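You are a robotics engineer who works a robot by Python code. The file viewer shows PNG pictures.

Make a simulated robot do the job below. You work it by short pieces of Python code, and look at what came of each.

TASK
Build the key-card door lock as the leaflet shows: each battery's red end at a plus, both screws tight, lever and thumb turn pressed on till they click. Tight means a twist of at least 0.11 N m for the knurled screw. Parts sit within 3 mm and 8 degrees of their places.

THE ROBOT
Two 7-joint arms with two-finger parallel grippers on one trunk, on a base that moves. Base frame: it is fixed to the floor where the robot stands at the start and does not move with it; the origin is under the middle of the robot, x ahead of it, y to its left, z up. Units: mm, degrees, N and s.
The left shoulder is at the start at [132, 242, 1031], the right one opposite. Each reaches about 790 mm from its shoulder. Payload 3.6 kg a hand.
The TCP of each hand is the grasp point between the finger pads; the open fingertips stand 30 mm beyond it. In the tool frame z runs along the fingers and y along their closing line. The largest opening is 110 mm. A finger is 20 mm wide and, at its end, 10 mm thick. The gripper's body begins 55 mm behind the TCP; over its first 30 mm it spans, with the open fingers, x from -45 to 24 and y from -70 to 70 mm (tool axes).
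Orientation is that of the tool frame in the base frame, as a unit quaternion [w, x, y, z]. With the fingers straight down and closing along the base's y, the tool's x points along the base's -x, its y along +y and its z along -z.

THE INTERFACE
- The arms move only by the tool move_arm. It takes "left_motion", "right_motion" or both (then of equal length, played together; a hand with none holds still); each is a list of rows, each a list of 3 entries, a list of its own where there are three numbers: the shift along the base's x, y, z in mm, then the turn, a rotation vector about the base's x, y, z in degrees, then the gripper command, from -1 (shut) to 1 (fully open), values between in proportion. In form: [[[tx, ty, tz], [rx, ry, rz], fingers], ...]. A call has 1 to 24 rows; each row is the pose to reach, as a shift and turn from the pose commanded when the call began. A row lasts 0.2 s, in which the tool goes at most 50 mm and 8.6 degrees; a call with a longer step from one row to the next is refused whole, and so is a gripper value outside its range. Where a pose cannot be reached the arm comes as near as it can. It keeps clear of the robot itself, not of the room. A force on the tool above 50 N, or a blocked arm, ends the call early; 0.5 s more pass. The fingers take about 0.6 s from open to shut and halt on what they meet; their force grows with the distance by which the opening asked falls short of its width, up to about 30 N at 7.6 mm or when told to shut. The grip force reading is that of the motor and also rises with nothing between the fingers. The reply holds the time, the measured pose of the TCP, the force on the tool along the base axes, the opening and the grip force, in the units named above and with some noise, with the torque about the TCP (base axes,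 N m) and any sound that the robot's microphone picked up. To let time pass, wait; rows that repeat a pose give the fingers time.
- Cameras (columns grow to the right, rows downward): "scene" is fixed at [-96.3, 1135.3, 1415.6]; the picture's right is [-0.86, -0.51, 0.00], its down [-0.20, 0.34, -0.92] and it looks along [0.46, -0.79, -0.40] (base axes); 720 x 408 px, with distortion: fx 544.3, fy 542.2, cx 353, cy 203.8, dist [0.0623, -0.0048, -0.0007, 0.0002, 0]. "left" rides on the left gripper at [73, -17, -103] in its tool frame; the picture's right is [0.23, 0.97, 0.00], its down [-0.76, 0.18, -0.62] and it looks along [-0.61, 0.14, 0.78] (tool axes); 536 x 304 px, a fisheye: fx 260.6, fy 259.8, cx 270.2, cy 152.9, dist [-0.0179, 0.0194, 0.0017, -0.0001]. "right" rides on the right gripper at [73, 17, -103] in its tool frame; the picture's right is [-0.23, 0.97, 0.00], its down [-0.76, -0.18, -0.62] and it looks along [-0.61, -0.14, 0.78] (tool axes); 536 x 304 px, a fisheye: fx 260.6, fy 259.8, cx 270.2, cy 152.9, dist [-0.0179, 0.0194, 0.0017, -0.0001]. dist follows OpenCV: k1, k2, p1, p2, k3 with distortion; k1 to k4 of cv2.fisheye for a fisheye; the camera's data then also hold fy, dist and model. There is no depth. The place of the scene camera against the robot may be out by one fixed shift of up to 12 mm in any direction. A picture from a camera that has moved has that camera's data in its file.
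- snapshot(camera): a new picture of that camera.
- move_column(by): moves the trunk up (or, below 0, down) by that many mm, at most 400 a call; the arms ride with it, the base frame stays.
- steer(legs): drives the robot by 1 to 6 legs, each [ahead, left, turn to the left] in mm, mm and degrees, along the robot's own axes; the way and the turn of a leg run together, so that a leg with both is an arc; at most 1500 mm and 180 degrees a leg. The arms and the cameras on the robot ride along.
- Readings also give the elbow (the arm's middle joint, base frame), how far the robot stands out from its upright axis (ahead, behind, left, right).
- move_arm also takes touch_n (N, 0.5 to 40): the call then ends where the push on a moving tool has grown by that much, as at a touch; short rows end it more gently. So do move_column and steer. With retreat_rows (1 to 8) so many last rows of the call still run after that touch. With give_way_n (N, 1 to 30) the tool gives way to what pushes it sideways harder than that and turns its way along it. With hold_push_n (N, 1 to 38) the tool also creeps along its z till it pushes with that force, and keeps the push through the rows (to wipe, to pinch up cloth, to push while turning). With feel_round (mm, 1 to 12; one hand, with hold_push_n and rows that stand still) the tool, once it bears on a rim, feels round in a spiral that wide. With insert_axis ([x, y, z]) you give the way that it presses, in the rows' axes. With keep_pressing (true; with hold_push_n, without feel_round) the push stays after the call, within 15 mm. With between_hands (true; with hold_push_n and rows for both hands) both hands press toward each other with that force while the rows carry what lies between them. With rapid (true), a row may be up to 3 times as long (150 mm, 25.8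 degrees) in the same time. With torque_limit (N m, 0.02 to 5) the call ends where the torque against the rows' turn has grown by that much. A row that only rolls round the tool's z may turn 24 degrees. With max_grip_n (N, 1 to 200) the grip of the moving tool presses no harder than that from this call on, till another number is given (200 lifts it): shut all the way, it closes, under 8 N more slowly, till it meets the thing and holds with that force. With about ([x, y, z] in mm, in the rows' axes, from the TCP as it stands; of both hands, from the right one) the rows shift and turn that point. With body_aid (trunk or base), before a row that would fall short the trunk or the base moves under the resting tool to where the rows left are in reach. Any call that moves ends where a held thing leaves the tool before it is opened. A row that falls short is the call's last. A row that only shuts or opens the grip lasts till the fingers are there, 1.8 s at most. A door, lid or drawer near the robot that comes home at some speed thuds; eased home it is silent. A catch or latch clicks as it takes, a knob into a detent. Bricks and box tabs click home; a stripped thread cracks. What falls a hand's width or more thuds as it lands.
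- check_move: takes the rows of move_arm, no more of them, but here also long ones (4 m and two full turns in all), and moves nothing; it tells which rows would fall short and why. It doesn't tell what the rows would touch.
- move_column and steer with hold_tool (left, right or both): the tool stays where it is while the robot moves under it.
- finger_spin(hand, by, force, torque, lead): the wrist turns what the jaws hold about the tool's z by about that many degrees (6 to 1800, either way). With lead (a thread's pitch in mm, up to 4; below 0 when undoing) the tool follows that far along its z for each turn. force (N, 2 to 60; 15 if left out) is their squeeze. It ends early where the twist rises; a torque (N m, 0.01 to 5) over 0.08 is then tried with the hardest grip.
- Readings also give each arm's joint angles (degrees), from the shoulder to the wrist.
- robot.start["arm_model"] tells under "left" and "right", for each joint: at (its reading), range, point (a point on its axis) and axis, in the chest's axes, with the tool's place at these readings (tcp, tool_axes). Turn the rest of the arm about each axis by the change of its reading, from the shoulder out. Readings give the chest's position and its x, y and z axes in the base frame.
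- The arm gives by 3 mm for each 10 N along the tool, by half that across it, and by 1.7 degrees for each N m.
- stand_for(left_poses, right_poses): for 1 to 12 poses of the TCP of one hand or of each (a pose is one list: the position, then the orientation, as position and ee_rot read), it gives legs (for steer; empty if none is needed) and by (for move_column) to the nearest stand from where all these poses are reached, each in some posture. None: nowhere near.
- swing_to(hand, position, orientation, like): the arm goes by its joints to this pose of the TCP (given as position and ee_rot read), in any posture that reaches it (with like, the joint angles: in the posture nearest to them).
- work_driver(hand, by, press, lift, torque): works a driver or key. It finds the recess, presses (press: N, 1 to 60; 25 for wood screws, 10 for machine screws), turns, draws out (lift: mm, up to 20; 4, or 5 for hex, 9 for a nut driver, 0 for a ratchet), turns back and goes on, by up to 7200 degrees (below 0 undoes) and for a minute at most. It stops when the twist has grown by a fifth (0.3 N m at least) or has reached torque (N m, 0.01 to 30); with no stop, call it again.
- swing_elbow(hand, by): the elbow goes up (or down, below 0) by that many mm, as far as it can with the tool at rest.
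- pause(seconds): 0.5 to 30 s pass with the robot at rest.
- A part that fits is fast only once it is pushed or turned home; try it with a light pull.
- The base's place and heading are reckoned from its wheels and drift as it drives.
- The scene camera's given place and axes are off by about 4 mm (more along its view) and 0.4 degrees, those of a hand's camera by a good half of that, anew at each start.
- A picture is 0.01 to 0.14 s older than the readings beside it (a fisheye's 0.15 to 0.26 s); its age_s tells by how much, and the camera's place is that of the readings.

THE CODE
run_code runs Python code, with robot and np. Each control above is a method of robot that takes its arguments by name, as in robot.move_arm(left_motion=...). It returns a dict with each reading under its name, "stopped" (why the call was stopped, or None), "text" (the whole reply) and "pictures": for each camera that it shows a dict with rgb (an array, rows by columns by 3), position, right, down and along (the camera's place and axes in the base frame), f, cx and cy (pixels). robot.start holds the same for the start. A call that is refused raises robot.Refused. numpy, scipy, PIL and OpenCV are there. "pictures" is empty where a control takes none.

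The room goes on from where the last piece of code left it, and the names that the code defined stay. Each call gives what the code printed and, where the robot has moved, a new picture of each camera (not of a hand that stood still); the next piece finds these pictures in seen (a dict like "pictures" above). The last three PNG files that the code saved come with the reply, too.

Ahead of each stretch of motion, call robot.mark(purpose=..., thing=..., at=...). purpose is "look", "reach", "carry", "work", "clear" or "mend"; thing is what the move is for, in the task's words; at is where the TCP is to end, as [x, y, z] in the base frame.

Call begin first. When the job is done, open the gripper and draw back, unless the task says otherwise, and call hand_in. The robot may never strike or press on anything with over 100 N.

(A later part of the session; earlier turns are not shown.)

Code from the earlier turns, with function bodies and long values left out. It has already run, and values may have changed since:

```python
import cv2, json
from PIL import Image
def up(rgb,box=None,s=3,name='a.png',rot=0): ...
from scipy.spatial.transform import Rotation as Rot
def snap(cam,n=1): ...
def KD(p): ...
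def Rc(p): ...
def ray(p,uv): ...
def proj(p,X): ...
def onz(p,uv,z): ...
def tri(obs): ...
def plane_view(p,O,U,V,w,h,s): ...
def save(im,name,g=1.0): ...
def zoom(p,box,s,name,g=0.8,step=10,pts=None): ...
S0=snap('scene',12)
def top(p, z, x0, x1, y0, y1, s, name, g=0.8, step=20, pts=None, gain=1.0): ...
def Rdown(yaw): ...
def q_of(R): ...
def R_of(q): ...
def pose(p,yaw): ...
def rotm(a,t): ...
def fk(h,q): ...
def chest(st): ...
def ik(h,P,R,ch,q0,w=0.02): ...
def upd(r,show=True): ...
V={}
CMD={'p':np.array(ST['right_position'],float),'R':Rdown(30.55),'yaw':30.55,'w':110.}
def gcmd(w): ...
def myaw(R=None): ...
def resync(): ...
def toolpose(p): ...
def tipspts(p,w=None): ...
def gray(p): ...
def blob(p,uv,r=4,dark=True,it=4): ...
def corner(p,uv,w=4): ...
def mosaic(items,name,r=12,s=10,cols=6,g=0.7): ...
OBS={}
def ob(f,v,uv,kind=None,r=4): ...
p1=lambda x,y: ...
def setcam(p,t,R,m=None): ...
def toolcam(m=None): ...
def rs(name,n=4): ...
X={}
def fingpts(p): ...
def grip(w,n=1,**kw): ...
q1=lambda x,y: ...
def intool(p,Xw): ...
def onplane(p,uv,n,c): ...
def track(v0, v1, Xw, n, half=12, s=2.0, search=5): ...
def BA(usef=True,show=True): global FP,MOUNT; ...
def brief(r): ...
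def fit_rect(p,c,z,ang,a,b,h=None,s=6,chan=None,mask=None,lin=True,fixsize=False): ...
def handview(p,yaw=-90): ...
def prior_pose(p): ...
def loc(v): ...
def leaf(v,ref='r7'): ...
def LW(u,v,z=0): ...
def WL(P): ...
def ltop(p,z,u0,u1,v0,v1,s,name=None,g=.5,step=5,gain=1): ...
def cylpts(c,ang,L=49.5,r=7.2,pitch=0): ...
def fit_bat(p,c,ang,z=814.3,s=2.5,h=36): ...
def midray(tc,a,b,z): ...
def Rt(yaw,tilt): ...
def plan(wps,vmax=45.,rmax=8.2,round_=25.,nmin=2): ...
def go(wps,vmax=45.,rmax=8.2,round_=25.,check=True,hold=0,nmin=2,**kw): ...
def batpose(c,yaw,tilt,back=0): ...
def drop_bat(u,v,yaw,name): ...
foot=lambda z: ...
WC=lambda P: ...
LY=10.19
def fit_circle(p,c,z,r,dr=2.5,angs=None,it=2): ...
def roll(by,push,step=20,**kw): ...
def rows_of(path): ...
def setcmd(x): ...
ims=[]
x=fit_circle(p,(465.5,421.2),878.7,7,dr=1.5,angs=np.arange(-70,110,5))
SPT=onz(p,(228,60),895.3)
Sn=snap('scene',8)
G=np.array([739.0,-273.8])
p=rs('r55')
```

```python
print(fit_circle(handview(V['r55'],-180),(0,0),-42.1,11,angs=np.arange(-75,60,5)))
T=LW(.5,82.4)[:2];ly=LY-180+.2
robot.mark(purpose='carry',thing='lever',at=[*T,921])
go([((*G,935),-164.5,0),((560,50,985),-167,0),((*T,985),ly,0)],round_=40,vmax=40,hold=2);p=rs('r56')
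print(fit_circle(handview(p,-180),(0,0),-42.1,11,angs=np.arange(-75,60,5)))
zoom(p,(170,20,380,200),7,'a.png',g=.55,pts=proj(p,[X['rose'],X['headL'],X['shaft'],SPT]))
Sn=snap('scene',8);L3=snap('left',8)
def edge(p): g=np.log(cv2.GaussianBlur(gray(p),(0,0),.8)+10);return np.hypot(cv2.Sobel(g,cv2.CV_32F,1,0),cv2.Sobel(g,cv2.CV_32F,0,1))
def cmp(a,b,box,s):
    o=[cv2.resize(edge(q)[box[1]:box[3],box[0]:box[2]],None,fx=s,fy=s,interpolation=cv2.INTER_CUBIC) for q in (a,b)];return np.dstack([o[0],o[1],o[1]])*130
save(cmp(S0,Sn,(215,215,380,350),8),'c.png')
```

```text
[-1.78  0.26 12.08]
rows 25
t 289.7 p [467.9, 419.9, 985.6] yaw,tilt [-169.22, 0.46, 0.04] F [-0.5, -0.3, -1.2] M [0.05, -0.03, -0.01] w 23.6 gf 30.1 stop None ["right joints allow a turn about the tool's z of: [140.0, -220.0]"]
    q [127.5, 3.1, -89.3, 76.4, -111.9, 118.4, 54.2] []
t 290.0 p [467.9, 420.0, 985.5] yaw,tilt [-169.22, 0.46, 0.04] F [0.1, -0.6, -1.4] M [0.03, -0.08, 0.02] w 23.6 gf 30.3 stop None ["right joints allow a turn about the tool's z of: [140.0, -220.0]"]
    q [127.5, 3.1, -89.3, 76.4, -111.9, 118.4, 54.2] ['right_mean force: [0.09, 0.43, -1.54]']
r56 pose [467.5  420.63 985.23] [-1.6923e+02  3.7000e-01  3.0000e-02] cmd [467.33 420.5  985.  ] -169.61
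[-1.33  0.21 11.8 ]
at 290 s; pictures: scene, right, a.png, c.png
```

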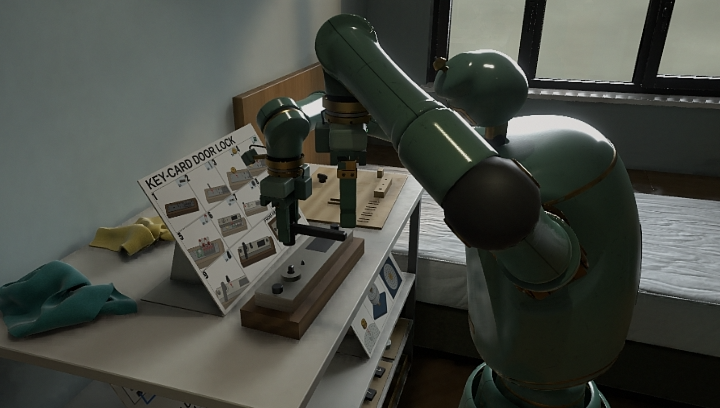

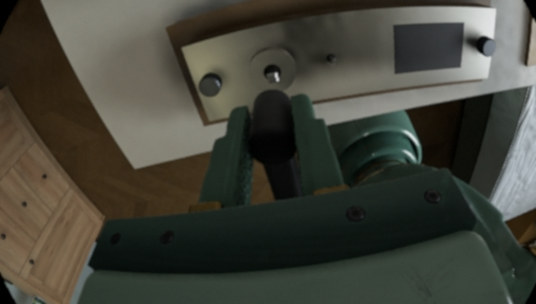

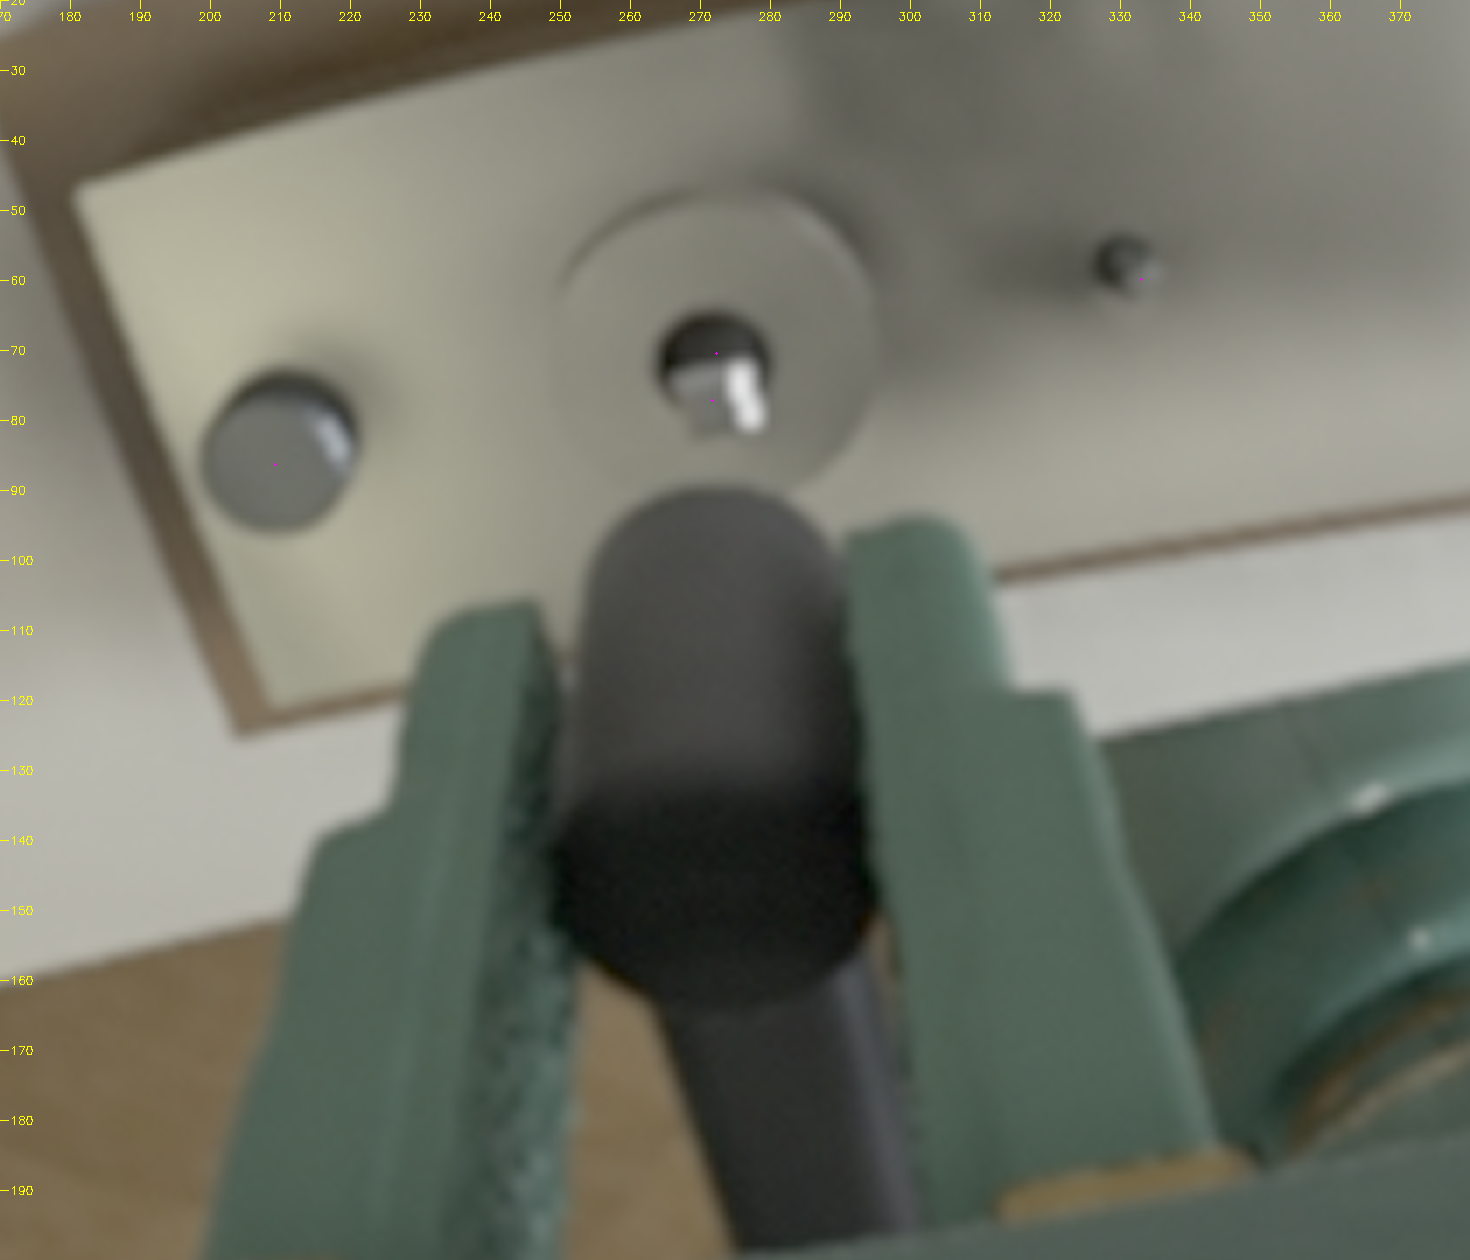

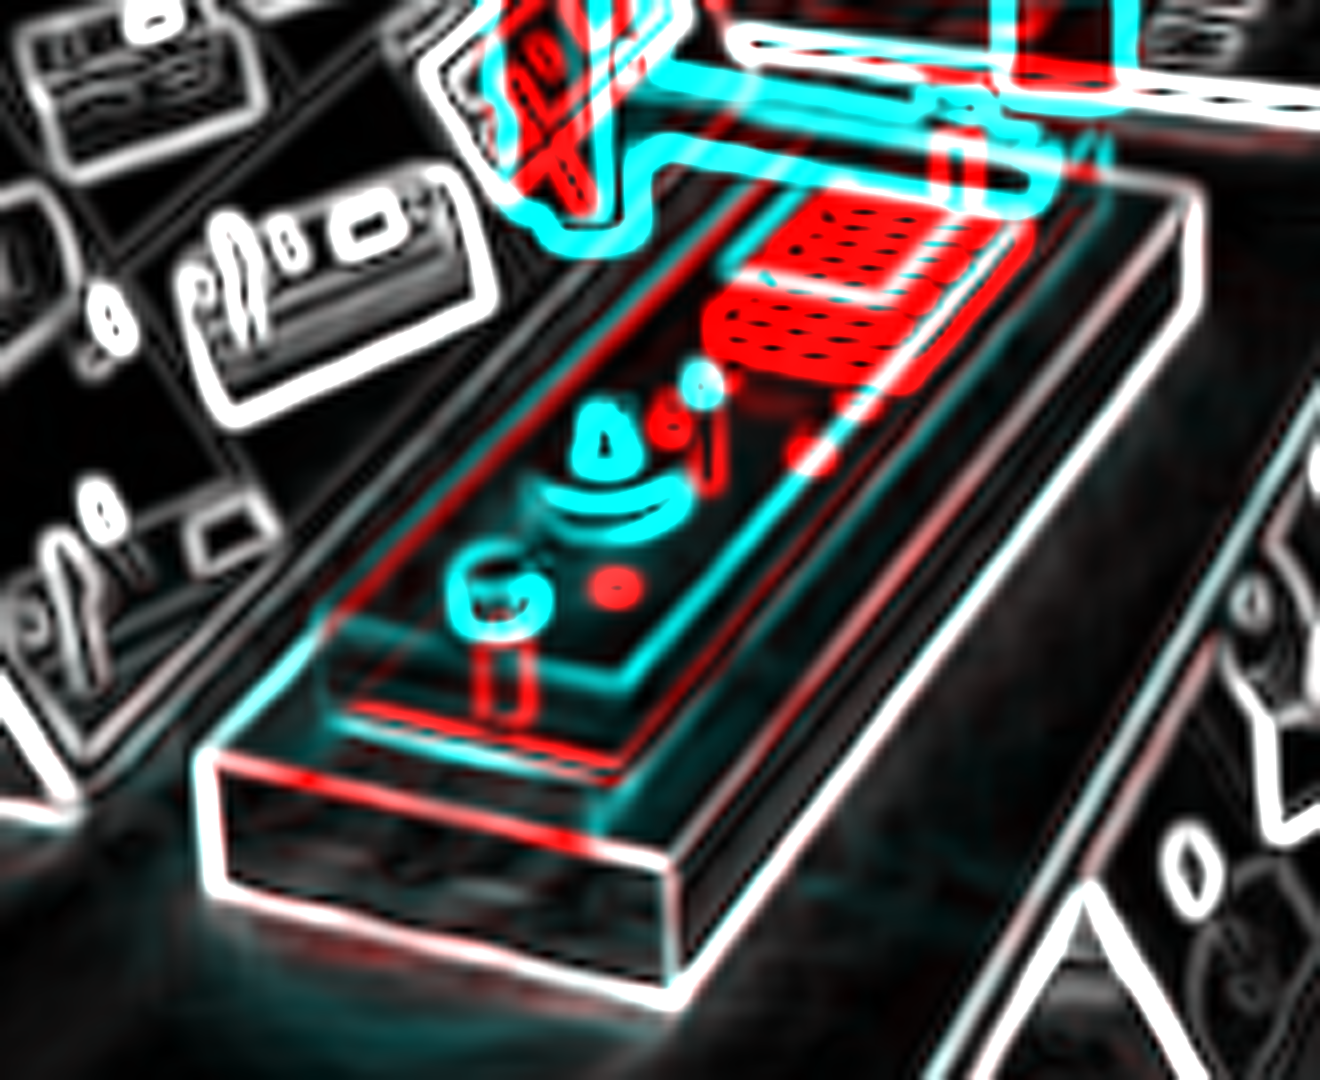

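```python
p=V['r56'];sp=onz(p,(271.7,77.3),895.3);print(sp,SPT)
CMD['E']=Rot.from_rotvec(np.radians([0,-.33,.25]));ly=LY-180
off=Rdown(ly).apply([-.55,-.15,0]);T=CMD['p'][:2]+(sp-p['t']-off)[:2]+[-.15,-.3];print(T)
go([((*T,945),ly,0)],vmax=20)
r=go([((*T,918),ly,0)],vmax=2.5,touch_n=5)
p=rs('r57');zoom(p,(170,20,380,200),5,'a.png',g=.55)
zoom(snap('scene',8),(260,230,350,300),12,'c.png',g=.55,step=5)
```

```text
[467.13095485 420.73297981 895.3       ] [467.28914638 420.72558947 895.3       ]
[467.37815656 420.25619884]
t 291.1 p [467.1, 420.6, 945.3] yaw,tilt [-169.79, -0.08, -0.35] F [-0.5, -0.5, -1.4] M [0.0, -0.07, -0.01] w 23.6 gf 29.7 stop None ["right joints allow a turn about the tool's z of: [140.0, -230.0]"]
    q [122.8, 3.8, -90.2, 79.4, -113.6, 114.7, 58.4] []
t 294.1 p [469.0, 420.9, 920.5] yaw,tilt [-169.79, 0.02, -0.23] F [-0.8, -2.9, -3.0] M [0.1, -0.15, -0.03] w 23.6 gf 29.8 stop stopped in row 13 (right hand): the force on the tool changed by as much as was asked; the commanded pose now lies on the row's line, as far along as the tool got ["right joints allow a turn about the tool's z of: [130.0, -230.0]", 'heard: snap']
    q [120.3, 4.1, -90.9, 80.9, -114.8, 112.4, 60.4] []
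    now [467.38 420.26 921.7 ]
r57 pose [467.49 420.38 921.7 ] [-1.6979e+02 -4.0000e-02 -1.7000e-01] cmd [467.38 420.26 921.7 ] -169.81
at 294 s; pictures: scene, right, a.png, c.png
```

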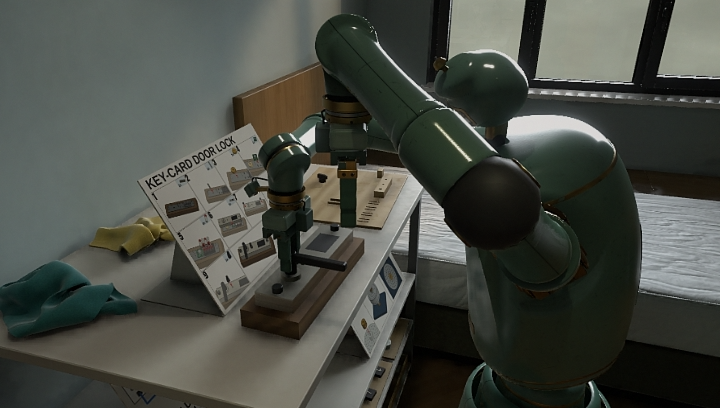

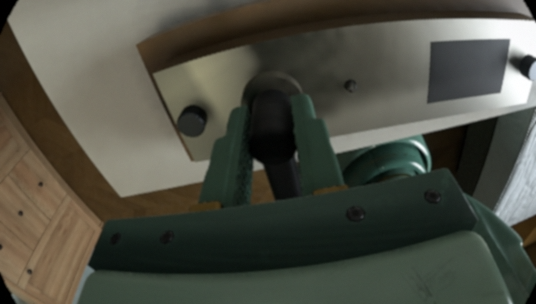

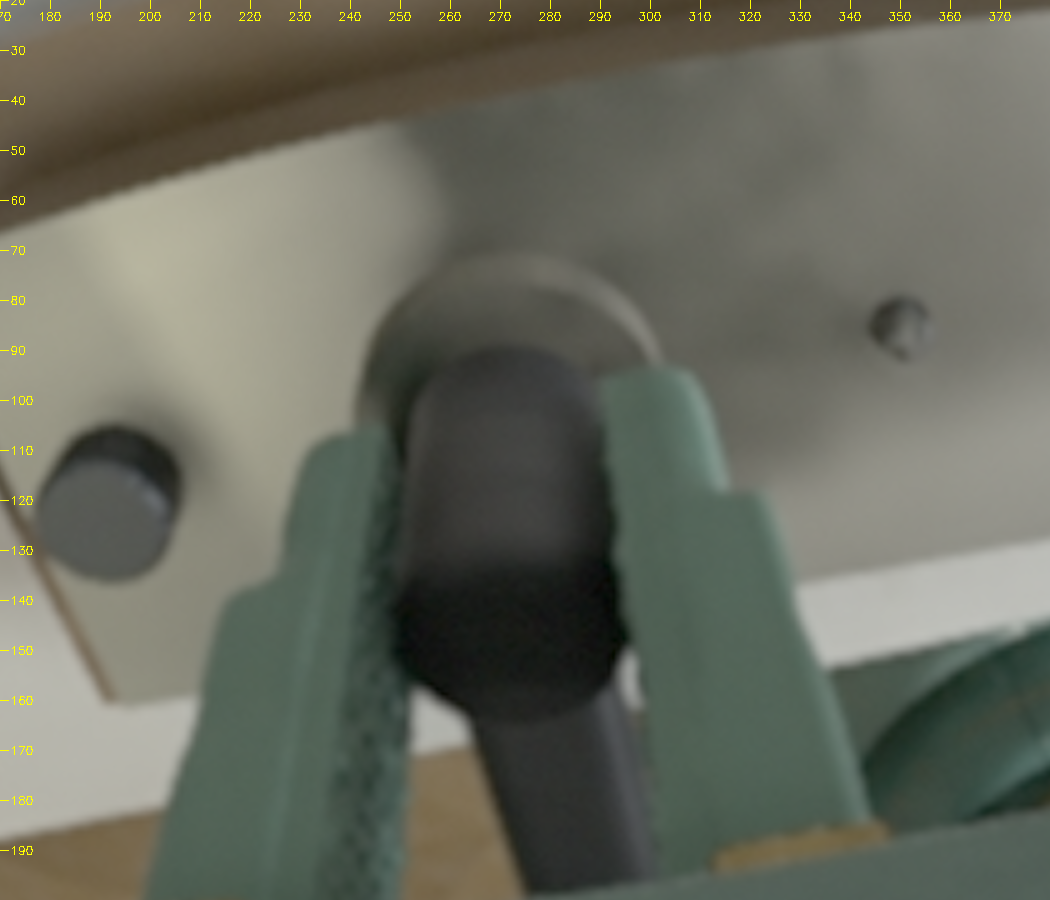

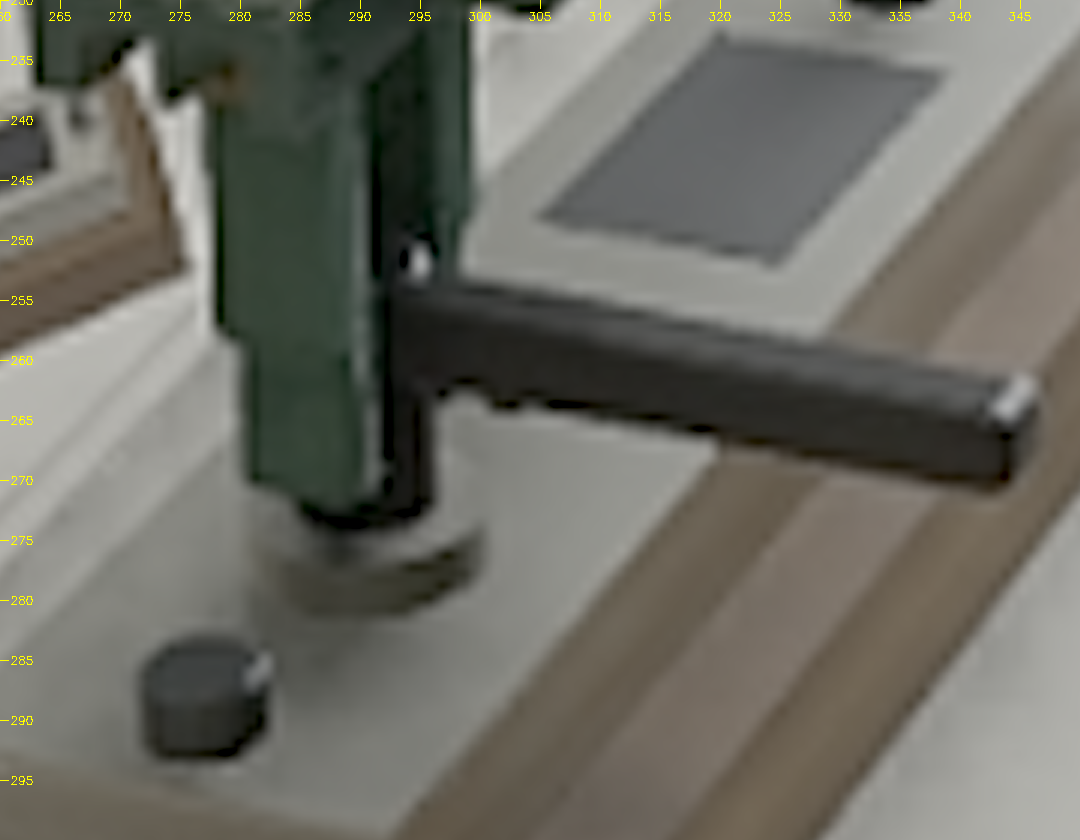

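```python
robot.mark(purpose='work',thing='lever',at=CMD['p'].tolist())
z0=CMD['p'][2]
r=go([((*T,z0+1.2),ly,0)],vmax=.8,hold=3)
```

```text
t 295.4 p [469.0, 420.9, 920.5] yaw,tilt [-169.79, 0.02, -0.23] F [0.2, -0.9, -6.0] M [0.11, -0.07, -0.04] w 23.6 gf 29.1 stop None ["right joints allow a turn about the tool's z of: [130.0, -230.0]"]
    q [120.3, 4.2, -90.9, 81.1, -114.8, 112.3, 60.6] ['right_mean force: [-0.29, -1.1, -7.02]']
at 295 s; pictures: scene
```

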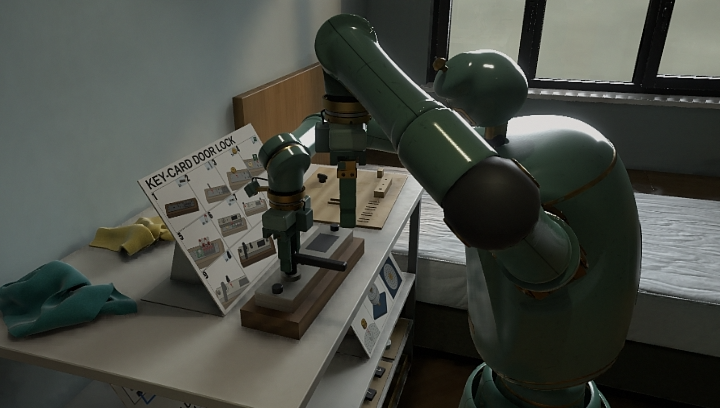

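```python
ims=[]
for z in (807.5,832,836):
    ims.append(np.hstack([top(V[v],z,765,820,-192,-142,7,None,step=10,g=.5) for v in ['r17','r18','r55','r42','r5']]))
Image.fromarray(np.vstack(ims)).save('b.png')
```

```text
at 295 s; pictures: b.png
```

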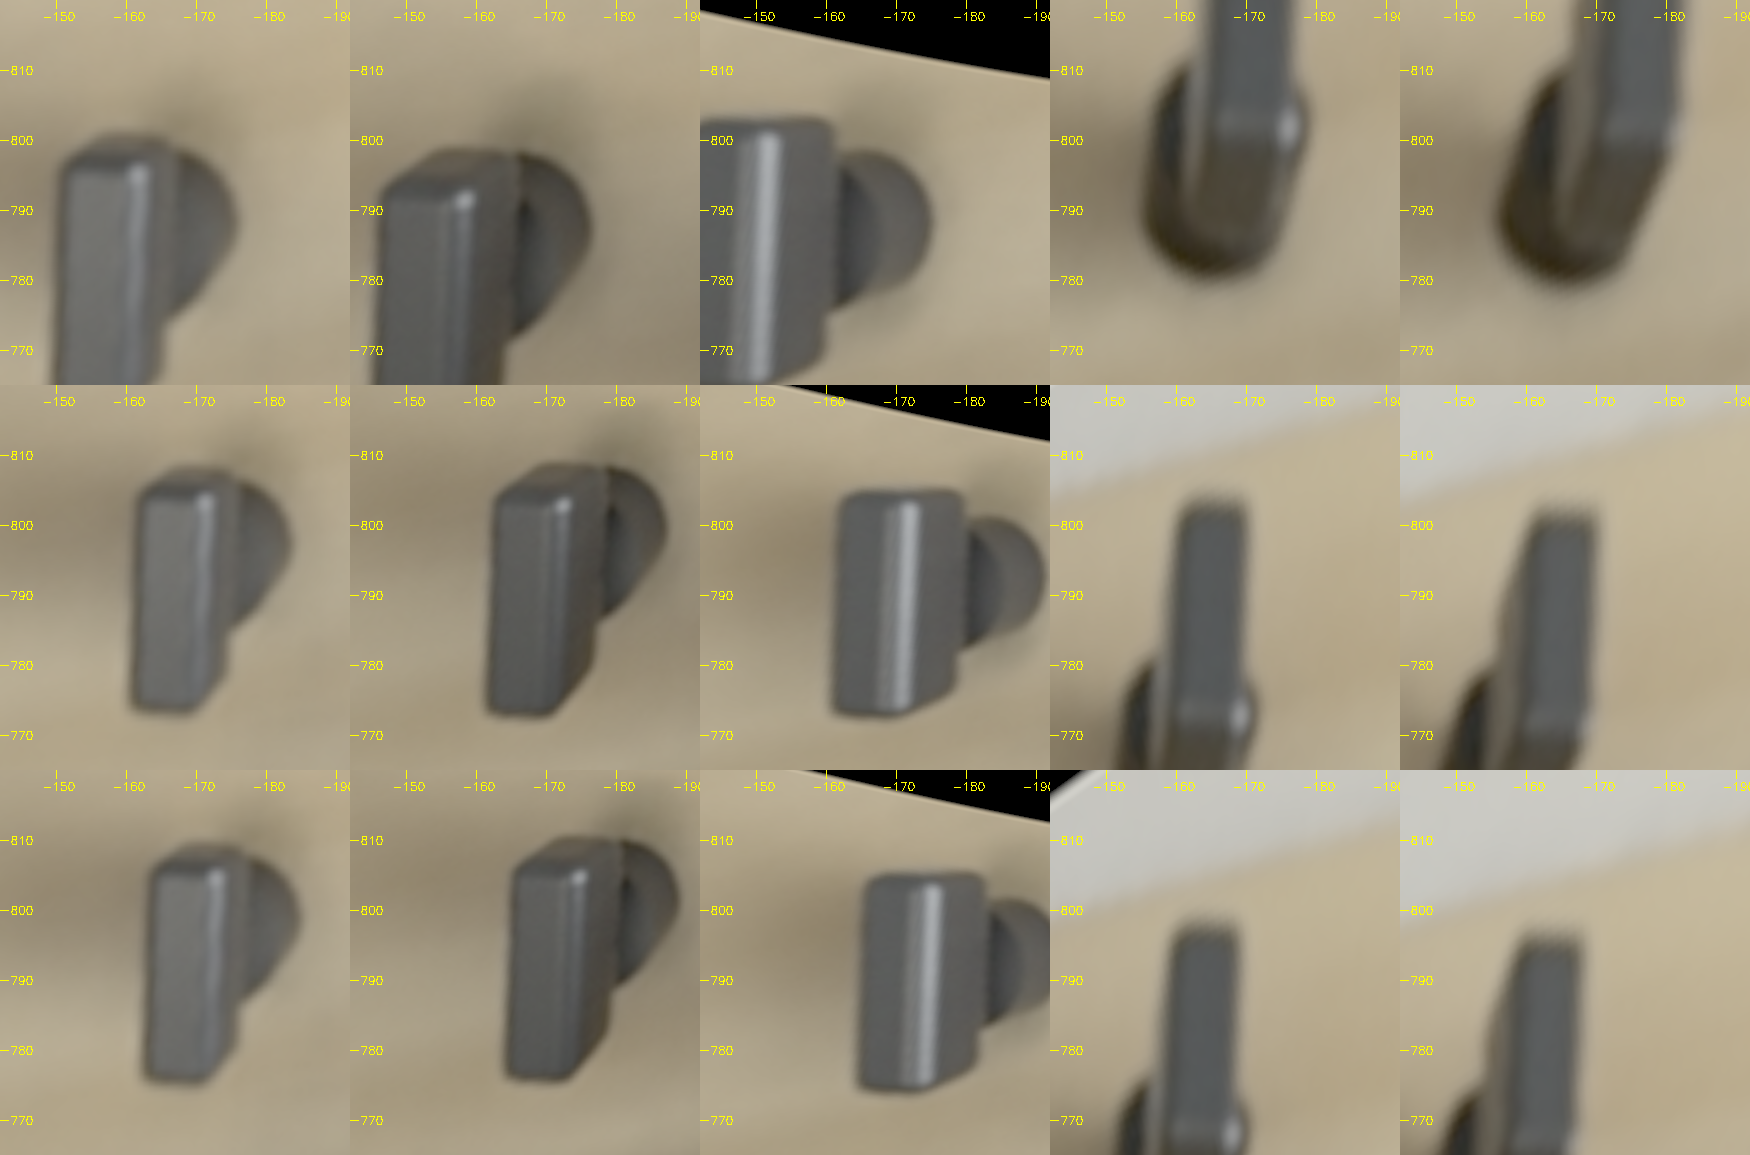

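```python
robot.mark(purpose='clear',thing='lever',at=[*T,975])
grip(42)
G=np.array([788.8,-165.7])
robot.mark(purpose='reach',thing='thumb turn',at=[*G,851])
go([((*T,985),ly,42),((560,40,975),-175,42),((*G,930),-182,42),((*G,882),-182,42)],round_=25,hold=2);p=rs('r58')
Image.fromarray(np.hstack([top(p,z,765,820,-192,-142,12,None,step=5,g=.5) for z in (807.5,831)])).save('b.png')
print(fit_circle(p,G,807.5,10,angs=np.r_[-100:-55:4,45:75:4]))
```

```text
t 296.4 p [468.7, 421.0, 921.0] yaw,tilt [-169.79, 0.02, -0.23] F [-1.2, 1.0, 1.1] M [0.03, 0.0, -0.01] w 42.2 gf 0.1 stop None ["right joints allow a turn about the tool's z of: [130.0, -230.0]"]
    q [120.3, 4.2, -90.9, 81.0, -114.7, 112.4, 60.5] ['right_mean force: [0.41, -0.2, -0.82]']
t 301.0 p [789.0, -165.9, 883.9] yaw,tilt [177.82, -0.23, 0.0] F [0.5, -0.4, -0.2] M [0.02, -0.01, -0.02] w 42.2 gf 0.1 stop None ["right joints allow a turn about the tool's z of: [190.0, -150.0]"]
    q [126.0, 74.7, -106.5, 62.0, -123.7, 113.7, -18.1] ['right_mean force: [-0.06, 0.32, -0.58]']
r58 pose [ 788.92 -165.7   882.46] [ 1.7778e+02 -2.1000e-01 -2.0000e-02] cmd [ 788.8 -165.7  882. ] -182.0
[ 790.11 -167.23    9.38]
at 301 s; pictures: scene, right, b.png
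```

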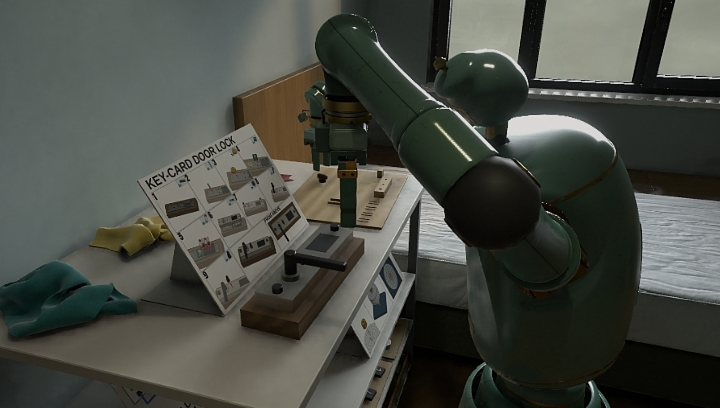

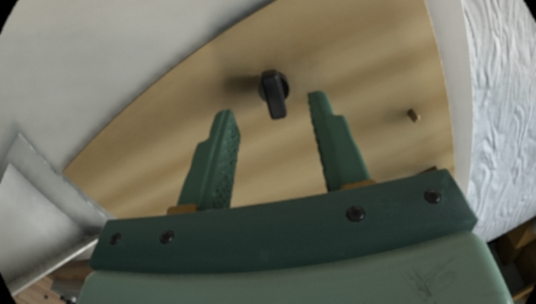

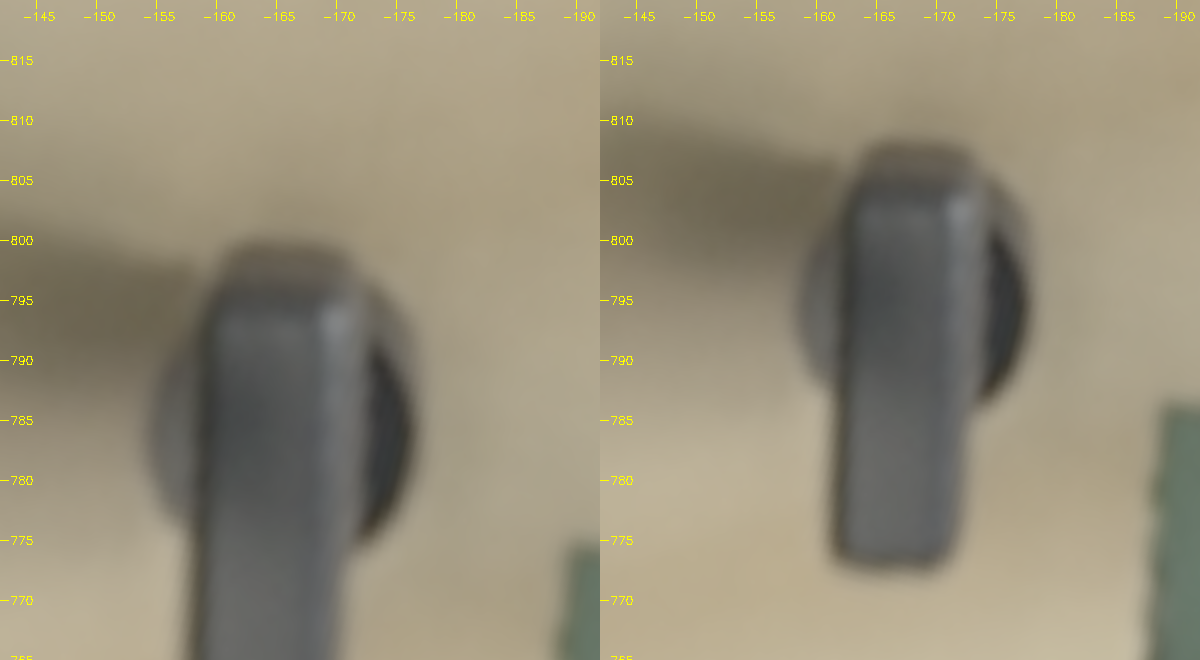

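```python
CMD['p']+=[0,.6,.7]   # bookkeeping from the last readings and picture
G=CMD['p'][:2]+[-.1,-1.0]
go([((*G,850.2),-182,24)],vmax=20)
r=grip(0);p=rs('r59');assert 7<r['right_grip_width']<11
T=X['shaft'][:2].copy()
robot.mark(purpose='carry',thing='thumb turn',at=[*T,913])
go([((*G,920),-182,0),((560,40,965),-175,0),((*T,972),ly,0)],round_=35,hold=2);p=rs('r60')
zoom(p,(180,20,380,200),7,'a.png',g=.55,pts=proj(p,[X['headL'],X['shaft']]))
Image.fromarray(np.hstack([top(handview(V[v],-180),z,-25,30,-20,20,12,None,step=5,g=.45) for v,z in (('r59',-19.2),('r60',-19.2),('r60',-42.7))])).save('b.png')
```

```text
t 302.2 p [789.3, -166.3, 849.5] yaw,tilt [177.94, -0.35, -0.11] F [0.5, 0.1, -0.3] M [-0.02, 0.04, -0.01] w 24.3 gf 0.0 stop None ["right joints allow a turn about the tool's z of: [190.0, -160.0]"]
    q [120.5, 75.3, -105.6, 62.5, -119.9, 107.5, -14.9] []
t 302.7 p [789.8, -166.2, 849.8] yaw,tilt [177.94, -0.46, -0.11] F [0.7, -0.1, -0.6] M [-0.01, -0.01, -0.01] w 10.8 gf 30.1 stop None ["right joints allow a turn about the tool's z of: [190.0, -160.0]"]
    q [120.5, 75.2, -105.6, 62.3, -119.9, 107.5, -15.1] ['right_mean force: [0.29, -0.33, -0.4]']
r59 pose [ 788.82 -166.11  850.18] [ 1.7788e+02 -4.5000e-01 -1.5000e-01] cmd [ 788.7 -166.1  850.2] -182.0
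t 306.9 p [475.7, 368.3, 971.2] yaw,tilt [-170.13, 0.11, 0.01] F [0.3, 0.1, -0.4] M [0.0, 0.02, 0.0] w 10.8 gf 29.9 stop None ["right joints allow a turn about the tool's z of: [140.0, -230.0]"]
    q [125.8, 13.4, -88.8, 90.7, -111.8, 116.8, 59.8] ['right_mean force: [-0.31, 0.45, -0.37]']
r60 pose [475.87 369.01 972.  ] [-1.7016e+02  5.0000e-02 -4.0000e-02] cmd [475.99 369.07 972.  ] -169.81
at 307 s; pictures: scene, right, a.png, b.png
```

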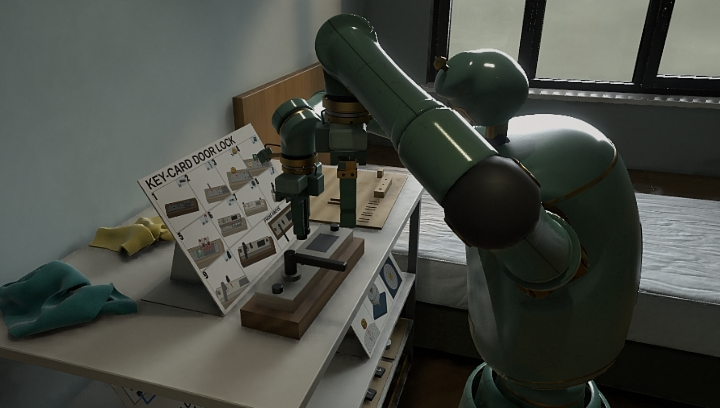

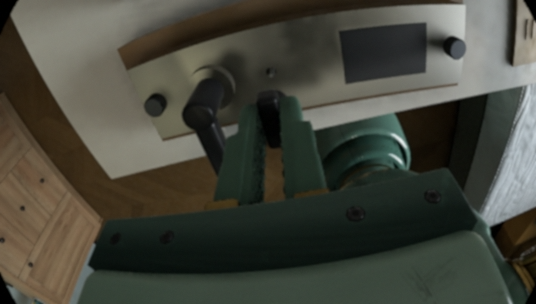

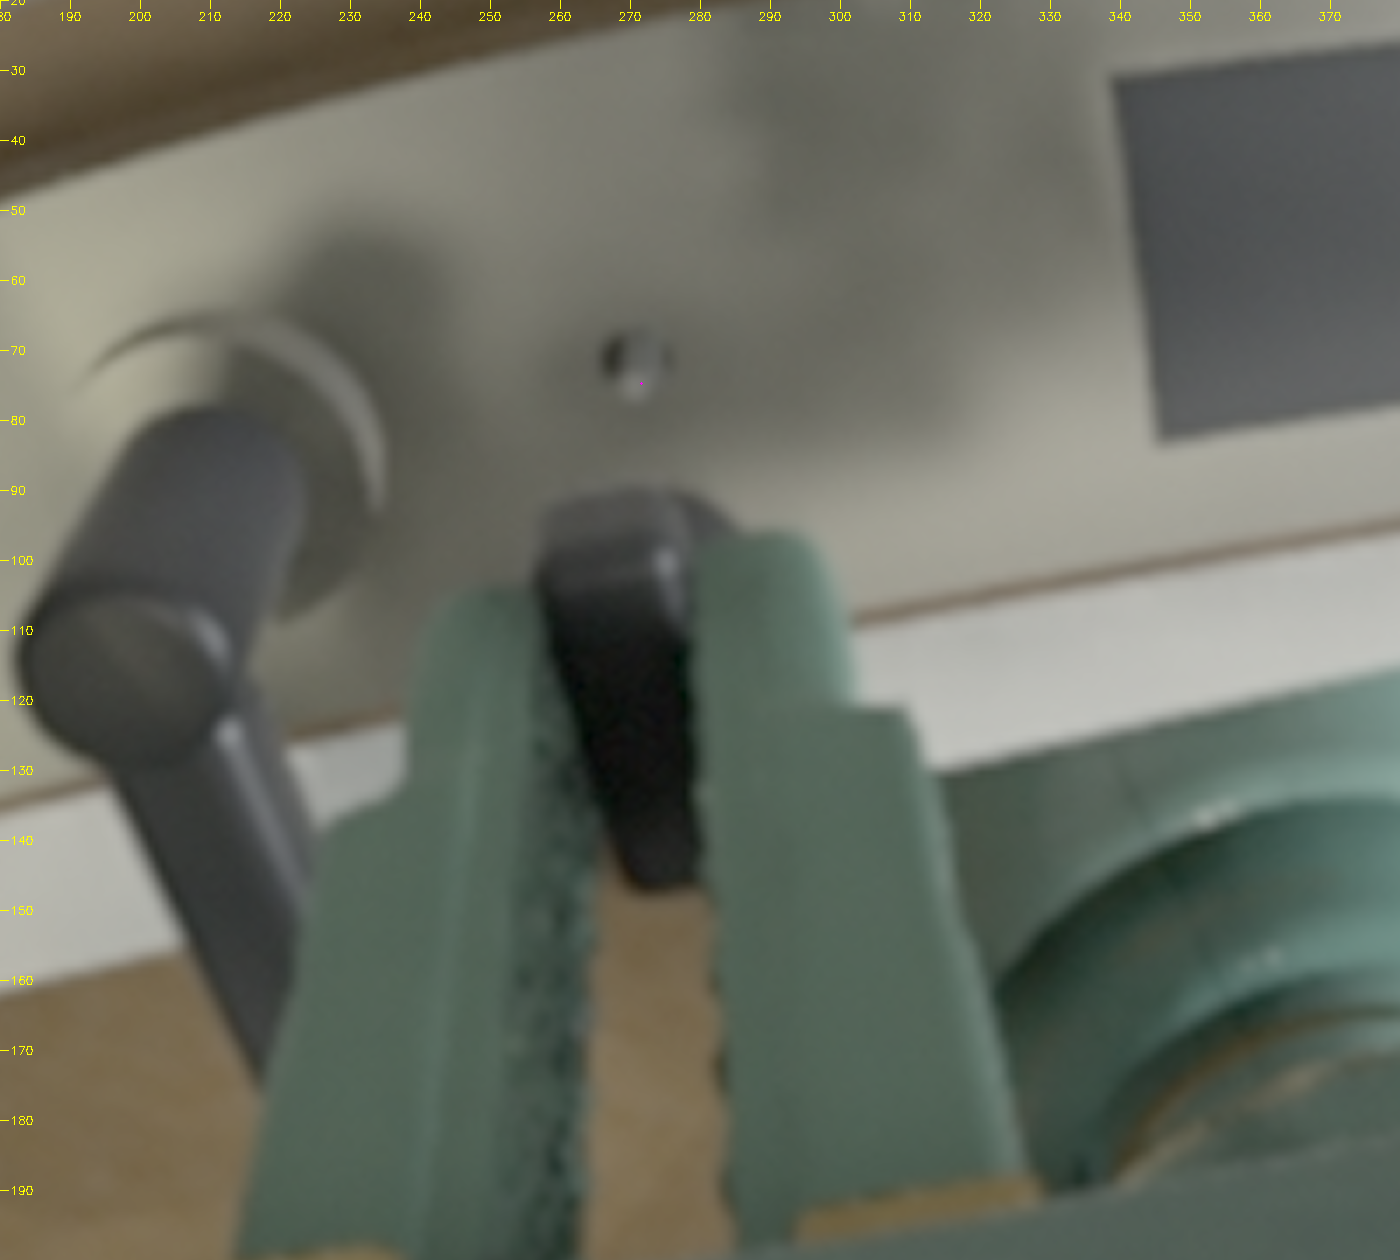

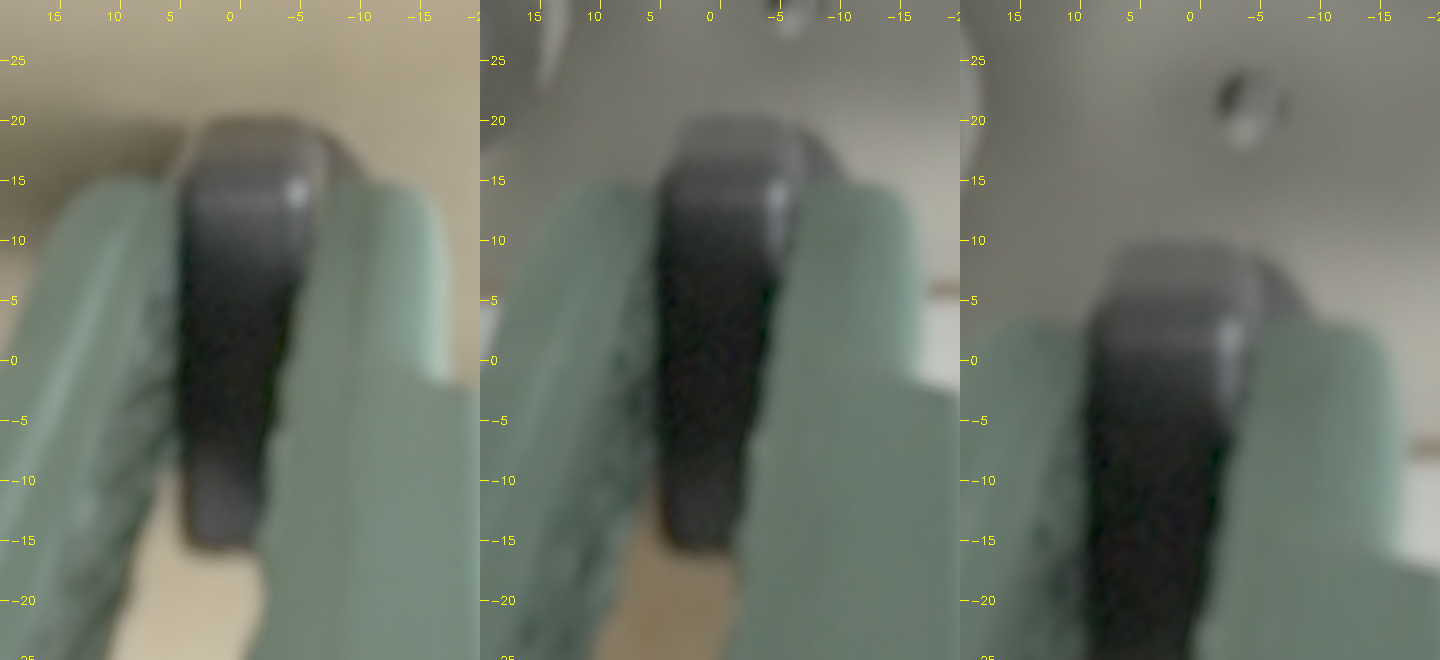

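```python
p=V['r60'];s1=onz(p,(270.8,74.9),879);s2=onz(p,(270.9,71),870);print(s1,s2)
T=CMD['p'][:2]+((s1+s2)/2-p['t'])[:2]+[-.15,-.15];ly2=ly+.15;print(T)
go([((*T,929),ly2,0)],vmax=20)
r=go([((*T,908),ly2,0)],vmax=2.5,touch_n=6)
p=rs('r61');zoom(p,(170,20,380,200),5,'a.png',g=.55)
zoom(snap('scene',8),(270,225,340,285),14,'c.png',g=.55,step=5)
```

```text
[475.90556426 369.6681221  879.        ] [475.90985825 369.58263348 870.        ]
[475.87257778 369.53641423]
t 308.1 p [476.2, 369.4, 929.8] yaw,tilt [-170.24, 0.01, -0.11] F [0.1, 1.1, 0.6] M [0.0, 0.0, 0.03] w 10.8 gf 30.5 stop None ["right joints allow a turn about the tool's z of: [130.0, -230.0]"]
    q [121.0, 13.9, -90.1, 93.3, -114.2, 112.7, 63.5] []
t 310.5 p [476.9, 368.0, 912.3] yaw,tilt [-170.13, 0.0, 0.0] F [1.5, 0.9, -0.4] M [0.02, 0.01, -0.02] w 10.8 gf 30.2 stop stopped in row 10 (right hand): the force on the tool changed by as much as was asked; the commanded pose now lies on the row's line, as far along as the tool got ["right joints allow a turn about the tool's z of: [130.0, -240.0]", 'heard: snap']
    q [119.1, 14.1, -90.8, 94.2, -115.2, 111.1, 64.8] []
    now [475.87 369.54 912.06]
r61 pose [476.12 369.32 912.06] [-1.701e+02 -1.200e-01 -2.000e-02] cmd [475.87 369.54 912.06] -169.66
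at 310 s; pictures: scene, right, a.png, c.png
```

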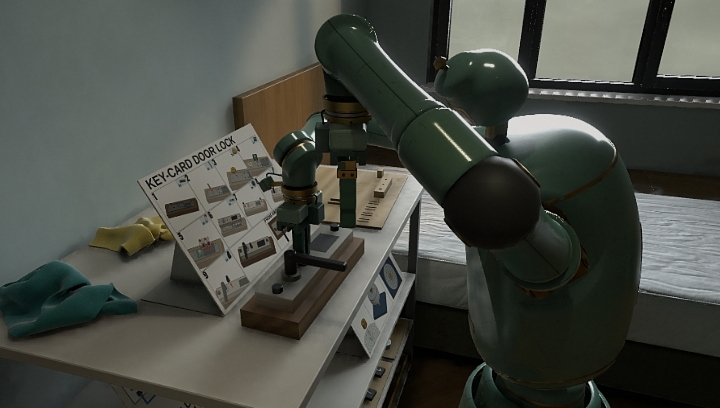

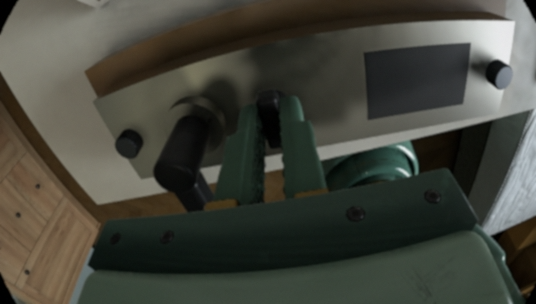

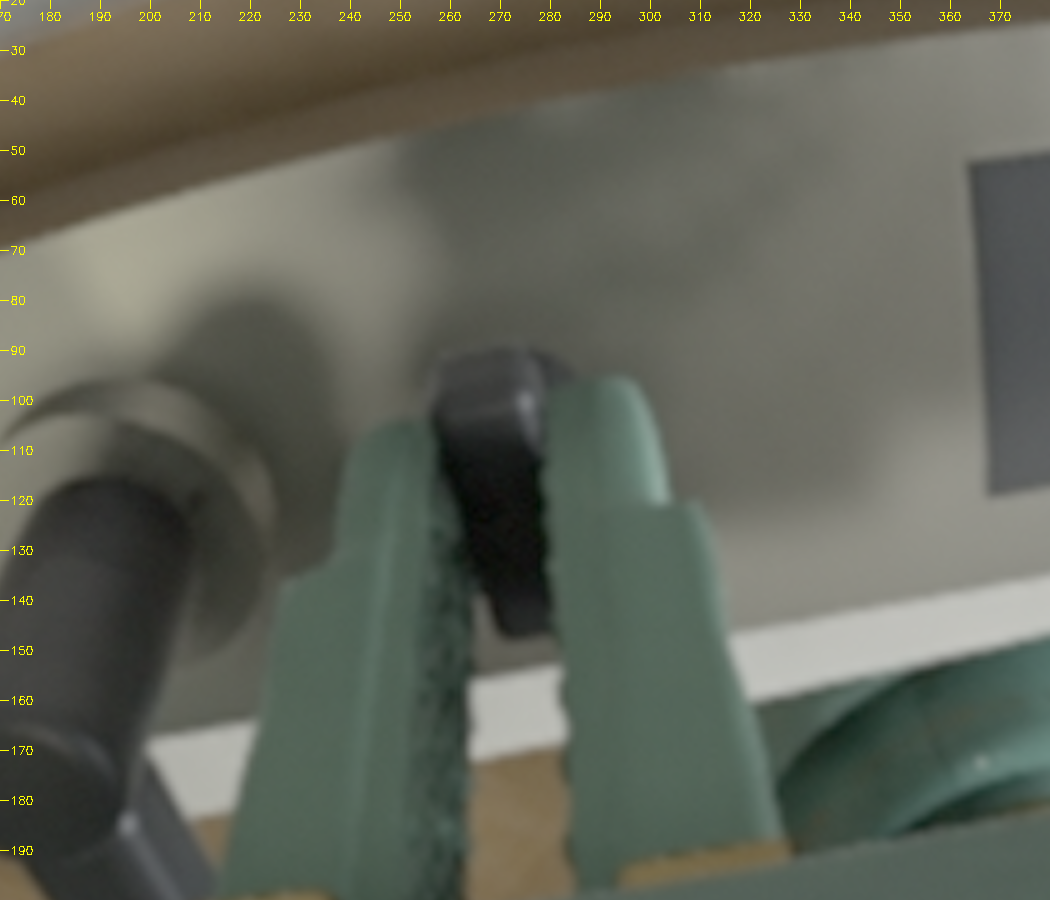

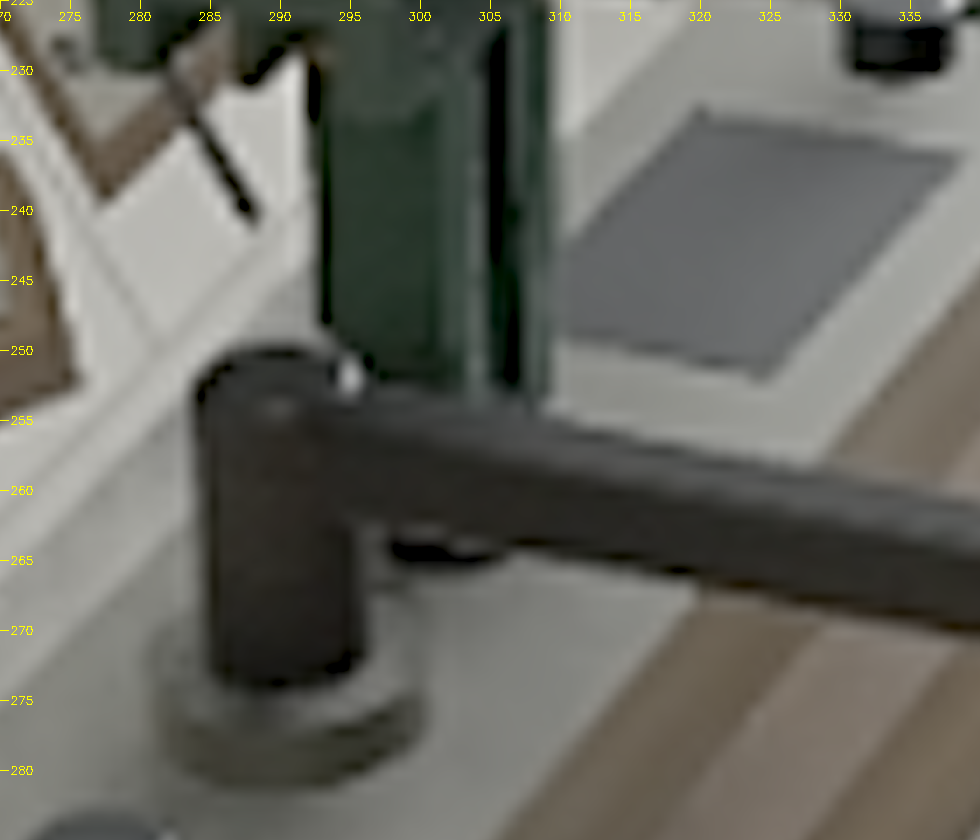

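```python
print(CMD['p'],CMD['yaw'],CMD['w'],T,ly2)
robot.mark(purpose='work',thing='thumb turn',at=[float(T[0]),float(T[1]),float(CMD['p'][2]+1.3)])
r=go([((*T,CMD['p'][2]+1.3),ly2,0)],vmax=.8,hold=3)
print(r['text'] if isinstance(r,dict) else r)
```

```text
[475.87257778 369.53641423 912.06060606] -169.66 0.0 [475.87257778 369.53641423] -169.66
t 311.9 p [476.9, 368.0, 912.3] yaw,tilt [-170.13, 0.01, -0.11] F [0.8, -0.6, -3.9] M [-0.03, 0.03, 0.0] w 10.8 gf 29.8 stop None ["right joints allow a turn about the tool's z of: [130.0, -240.0]"]
    q [119.1, 14.1, -90.8, 94.3, -115.2, 111.1, 64.8] ['right_mean force: [0.97, -0.03, -3.91]']
clock: 311.9
left_position: [270.0, 528.7, 1133.5]
left_ee_rot: [-0.001, -0.264, 0.965, 0.0]
left_contact_force: [-0.3, -0.3, 0.4]
left_mean force: [0.3, 0.05, 0.06]
left_moment: [0.01, -0.02, -0.01]
left_grip_width: 110.1
left_grasp_force: 0.0
left_joint angles: [161.0, 48.8, -99.3, 106.3, -101.3, 140.3, -172.0]
left_elbow: [30.4, 648.9, 1211.9]
right_position: [476.9, 368.0, 912.3]
right_ee_rot: [0.001, 0.996, 0.086, 0.0]
right_contact_force: [0.8, -0.6, -3.9]
right_mean force: [0.97, -0.03, -3.91]
right_moment: [-0.03, 0.03, 0.0]
right_grip_width: 10.8
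right_grasp_force: 29.8
right_joint angles: [119.1, 14.1, -90.8, 94.3, -115.2, 111.1, 64.8]
right_elbow: [550.8, 89.4, 1091.6]
right joints allow a turn about the tool's z of: [130.0, -240.0]
trunk travel left (down, up): [-152.0, 611.0]
robot x, y, heading: [28.2, 116.6, 30.6]
stands out: [602.0, 326.0, 527.0, 344.0]
chest position: [126.1, 175.1, 1037.9]
chest axes: [[0.8187, 0.4827, -0.3109], [-0.5079, 0.8614, -0.0001], [0.2678, 0.158, 0.9504]]
at 312 s; pictures: scene
```

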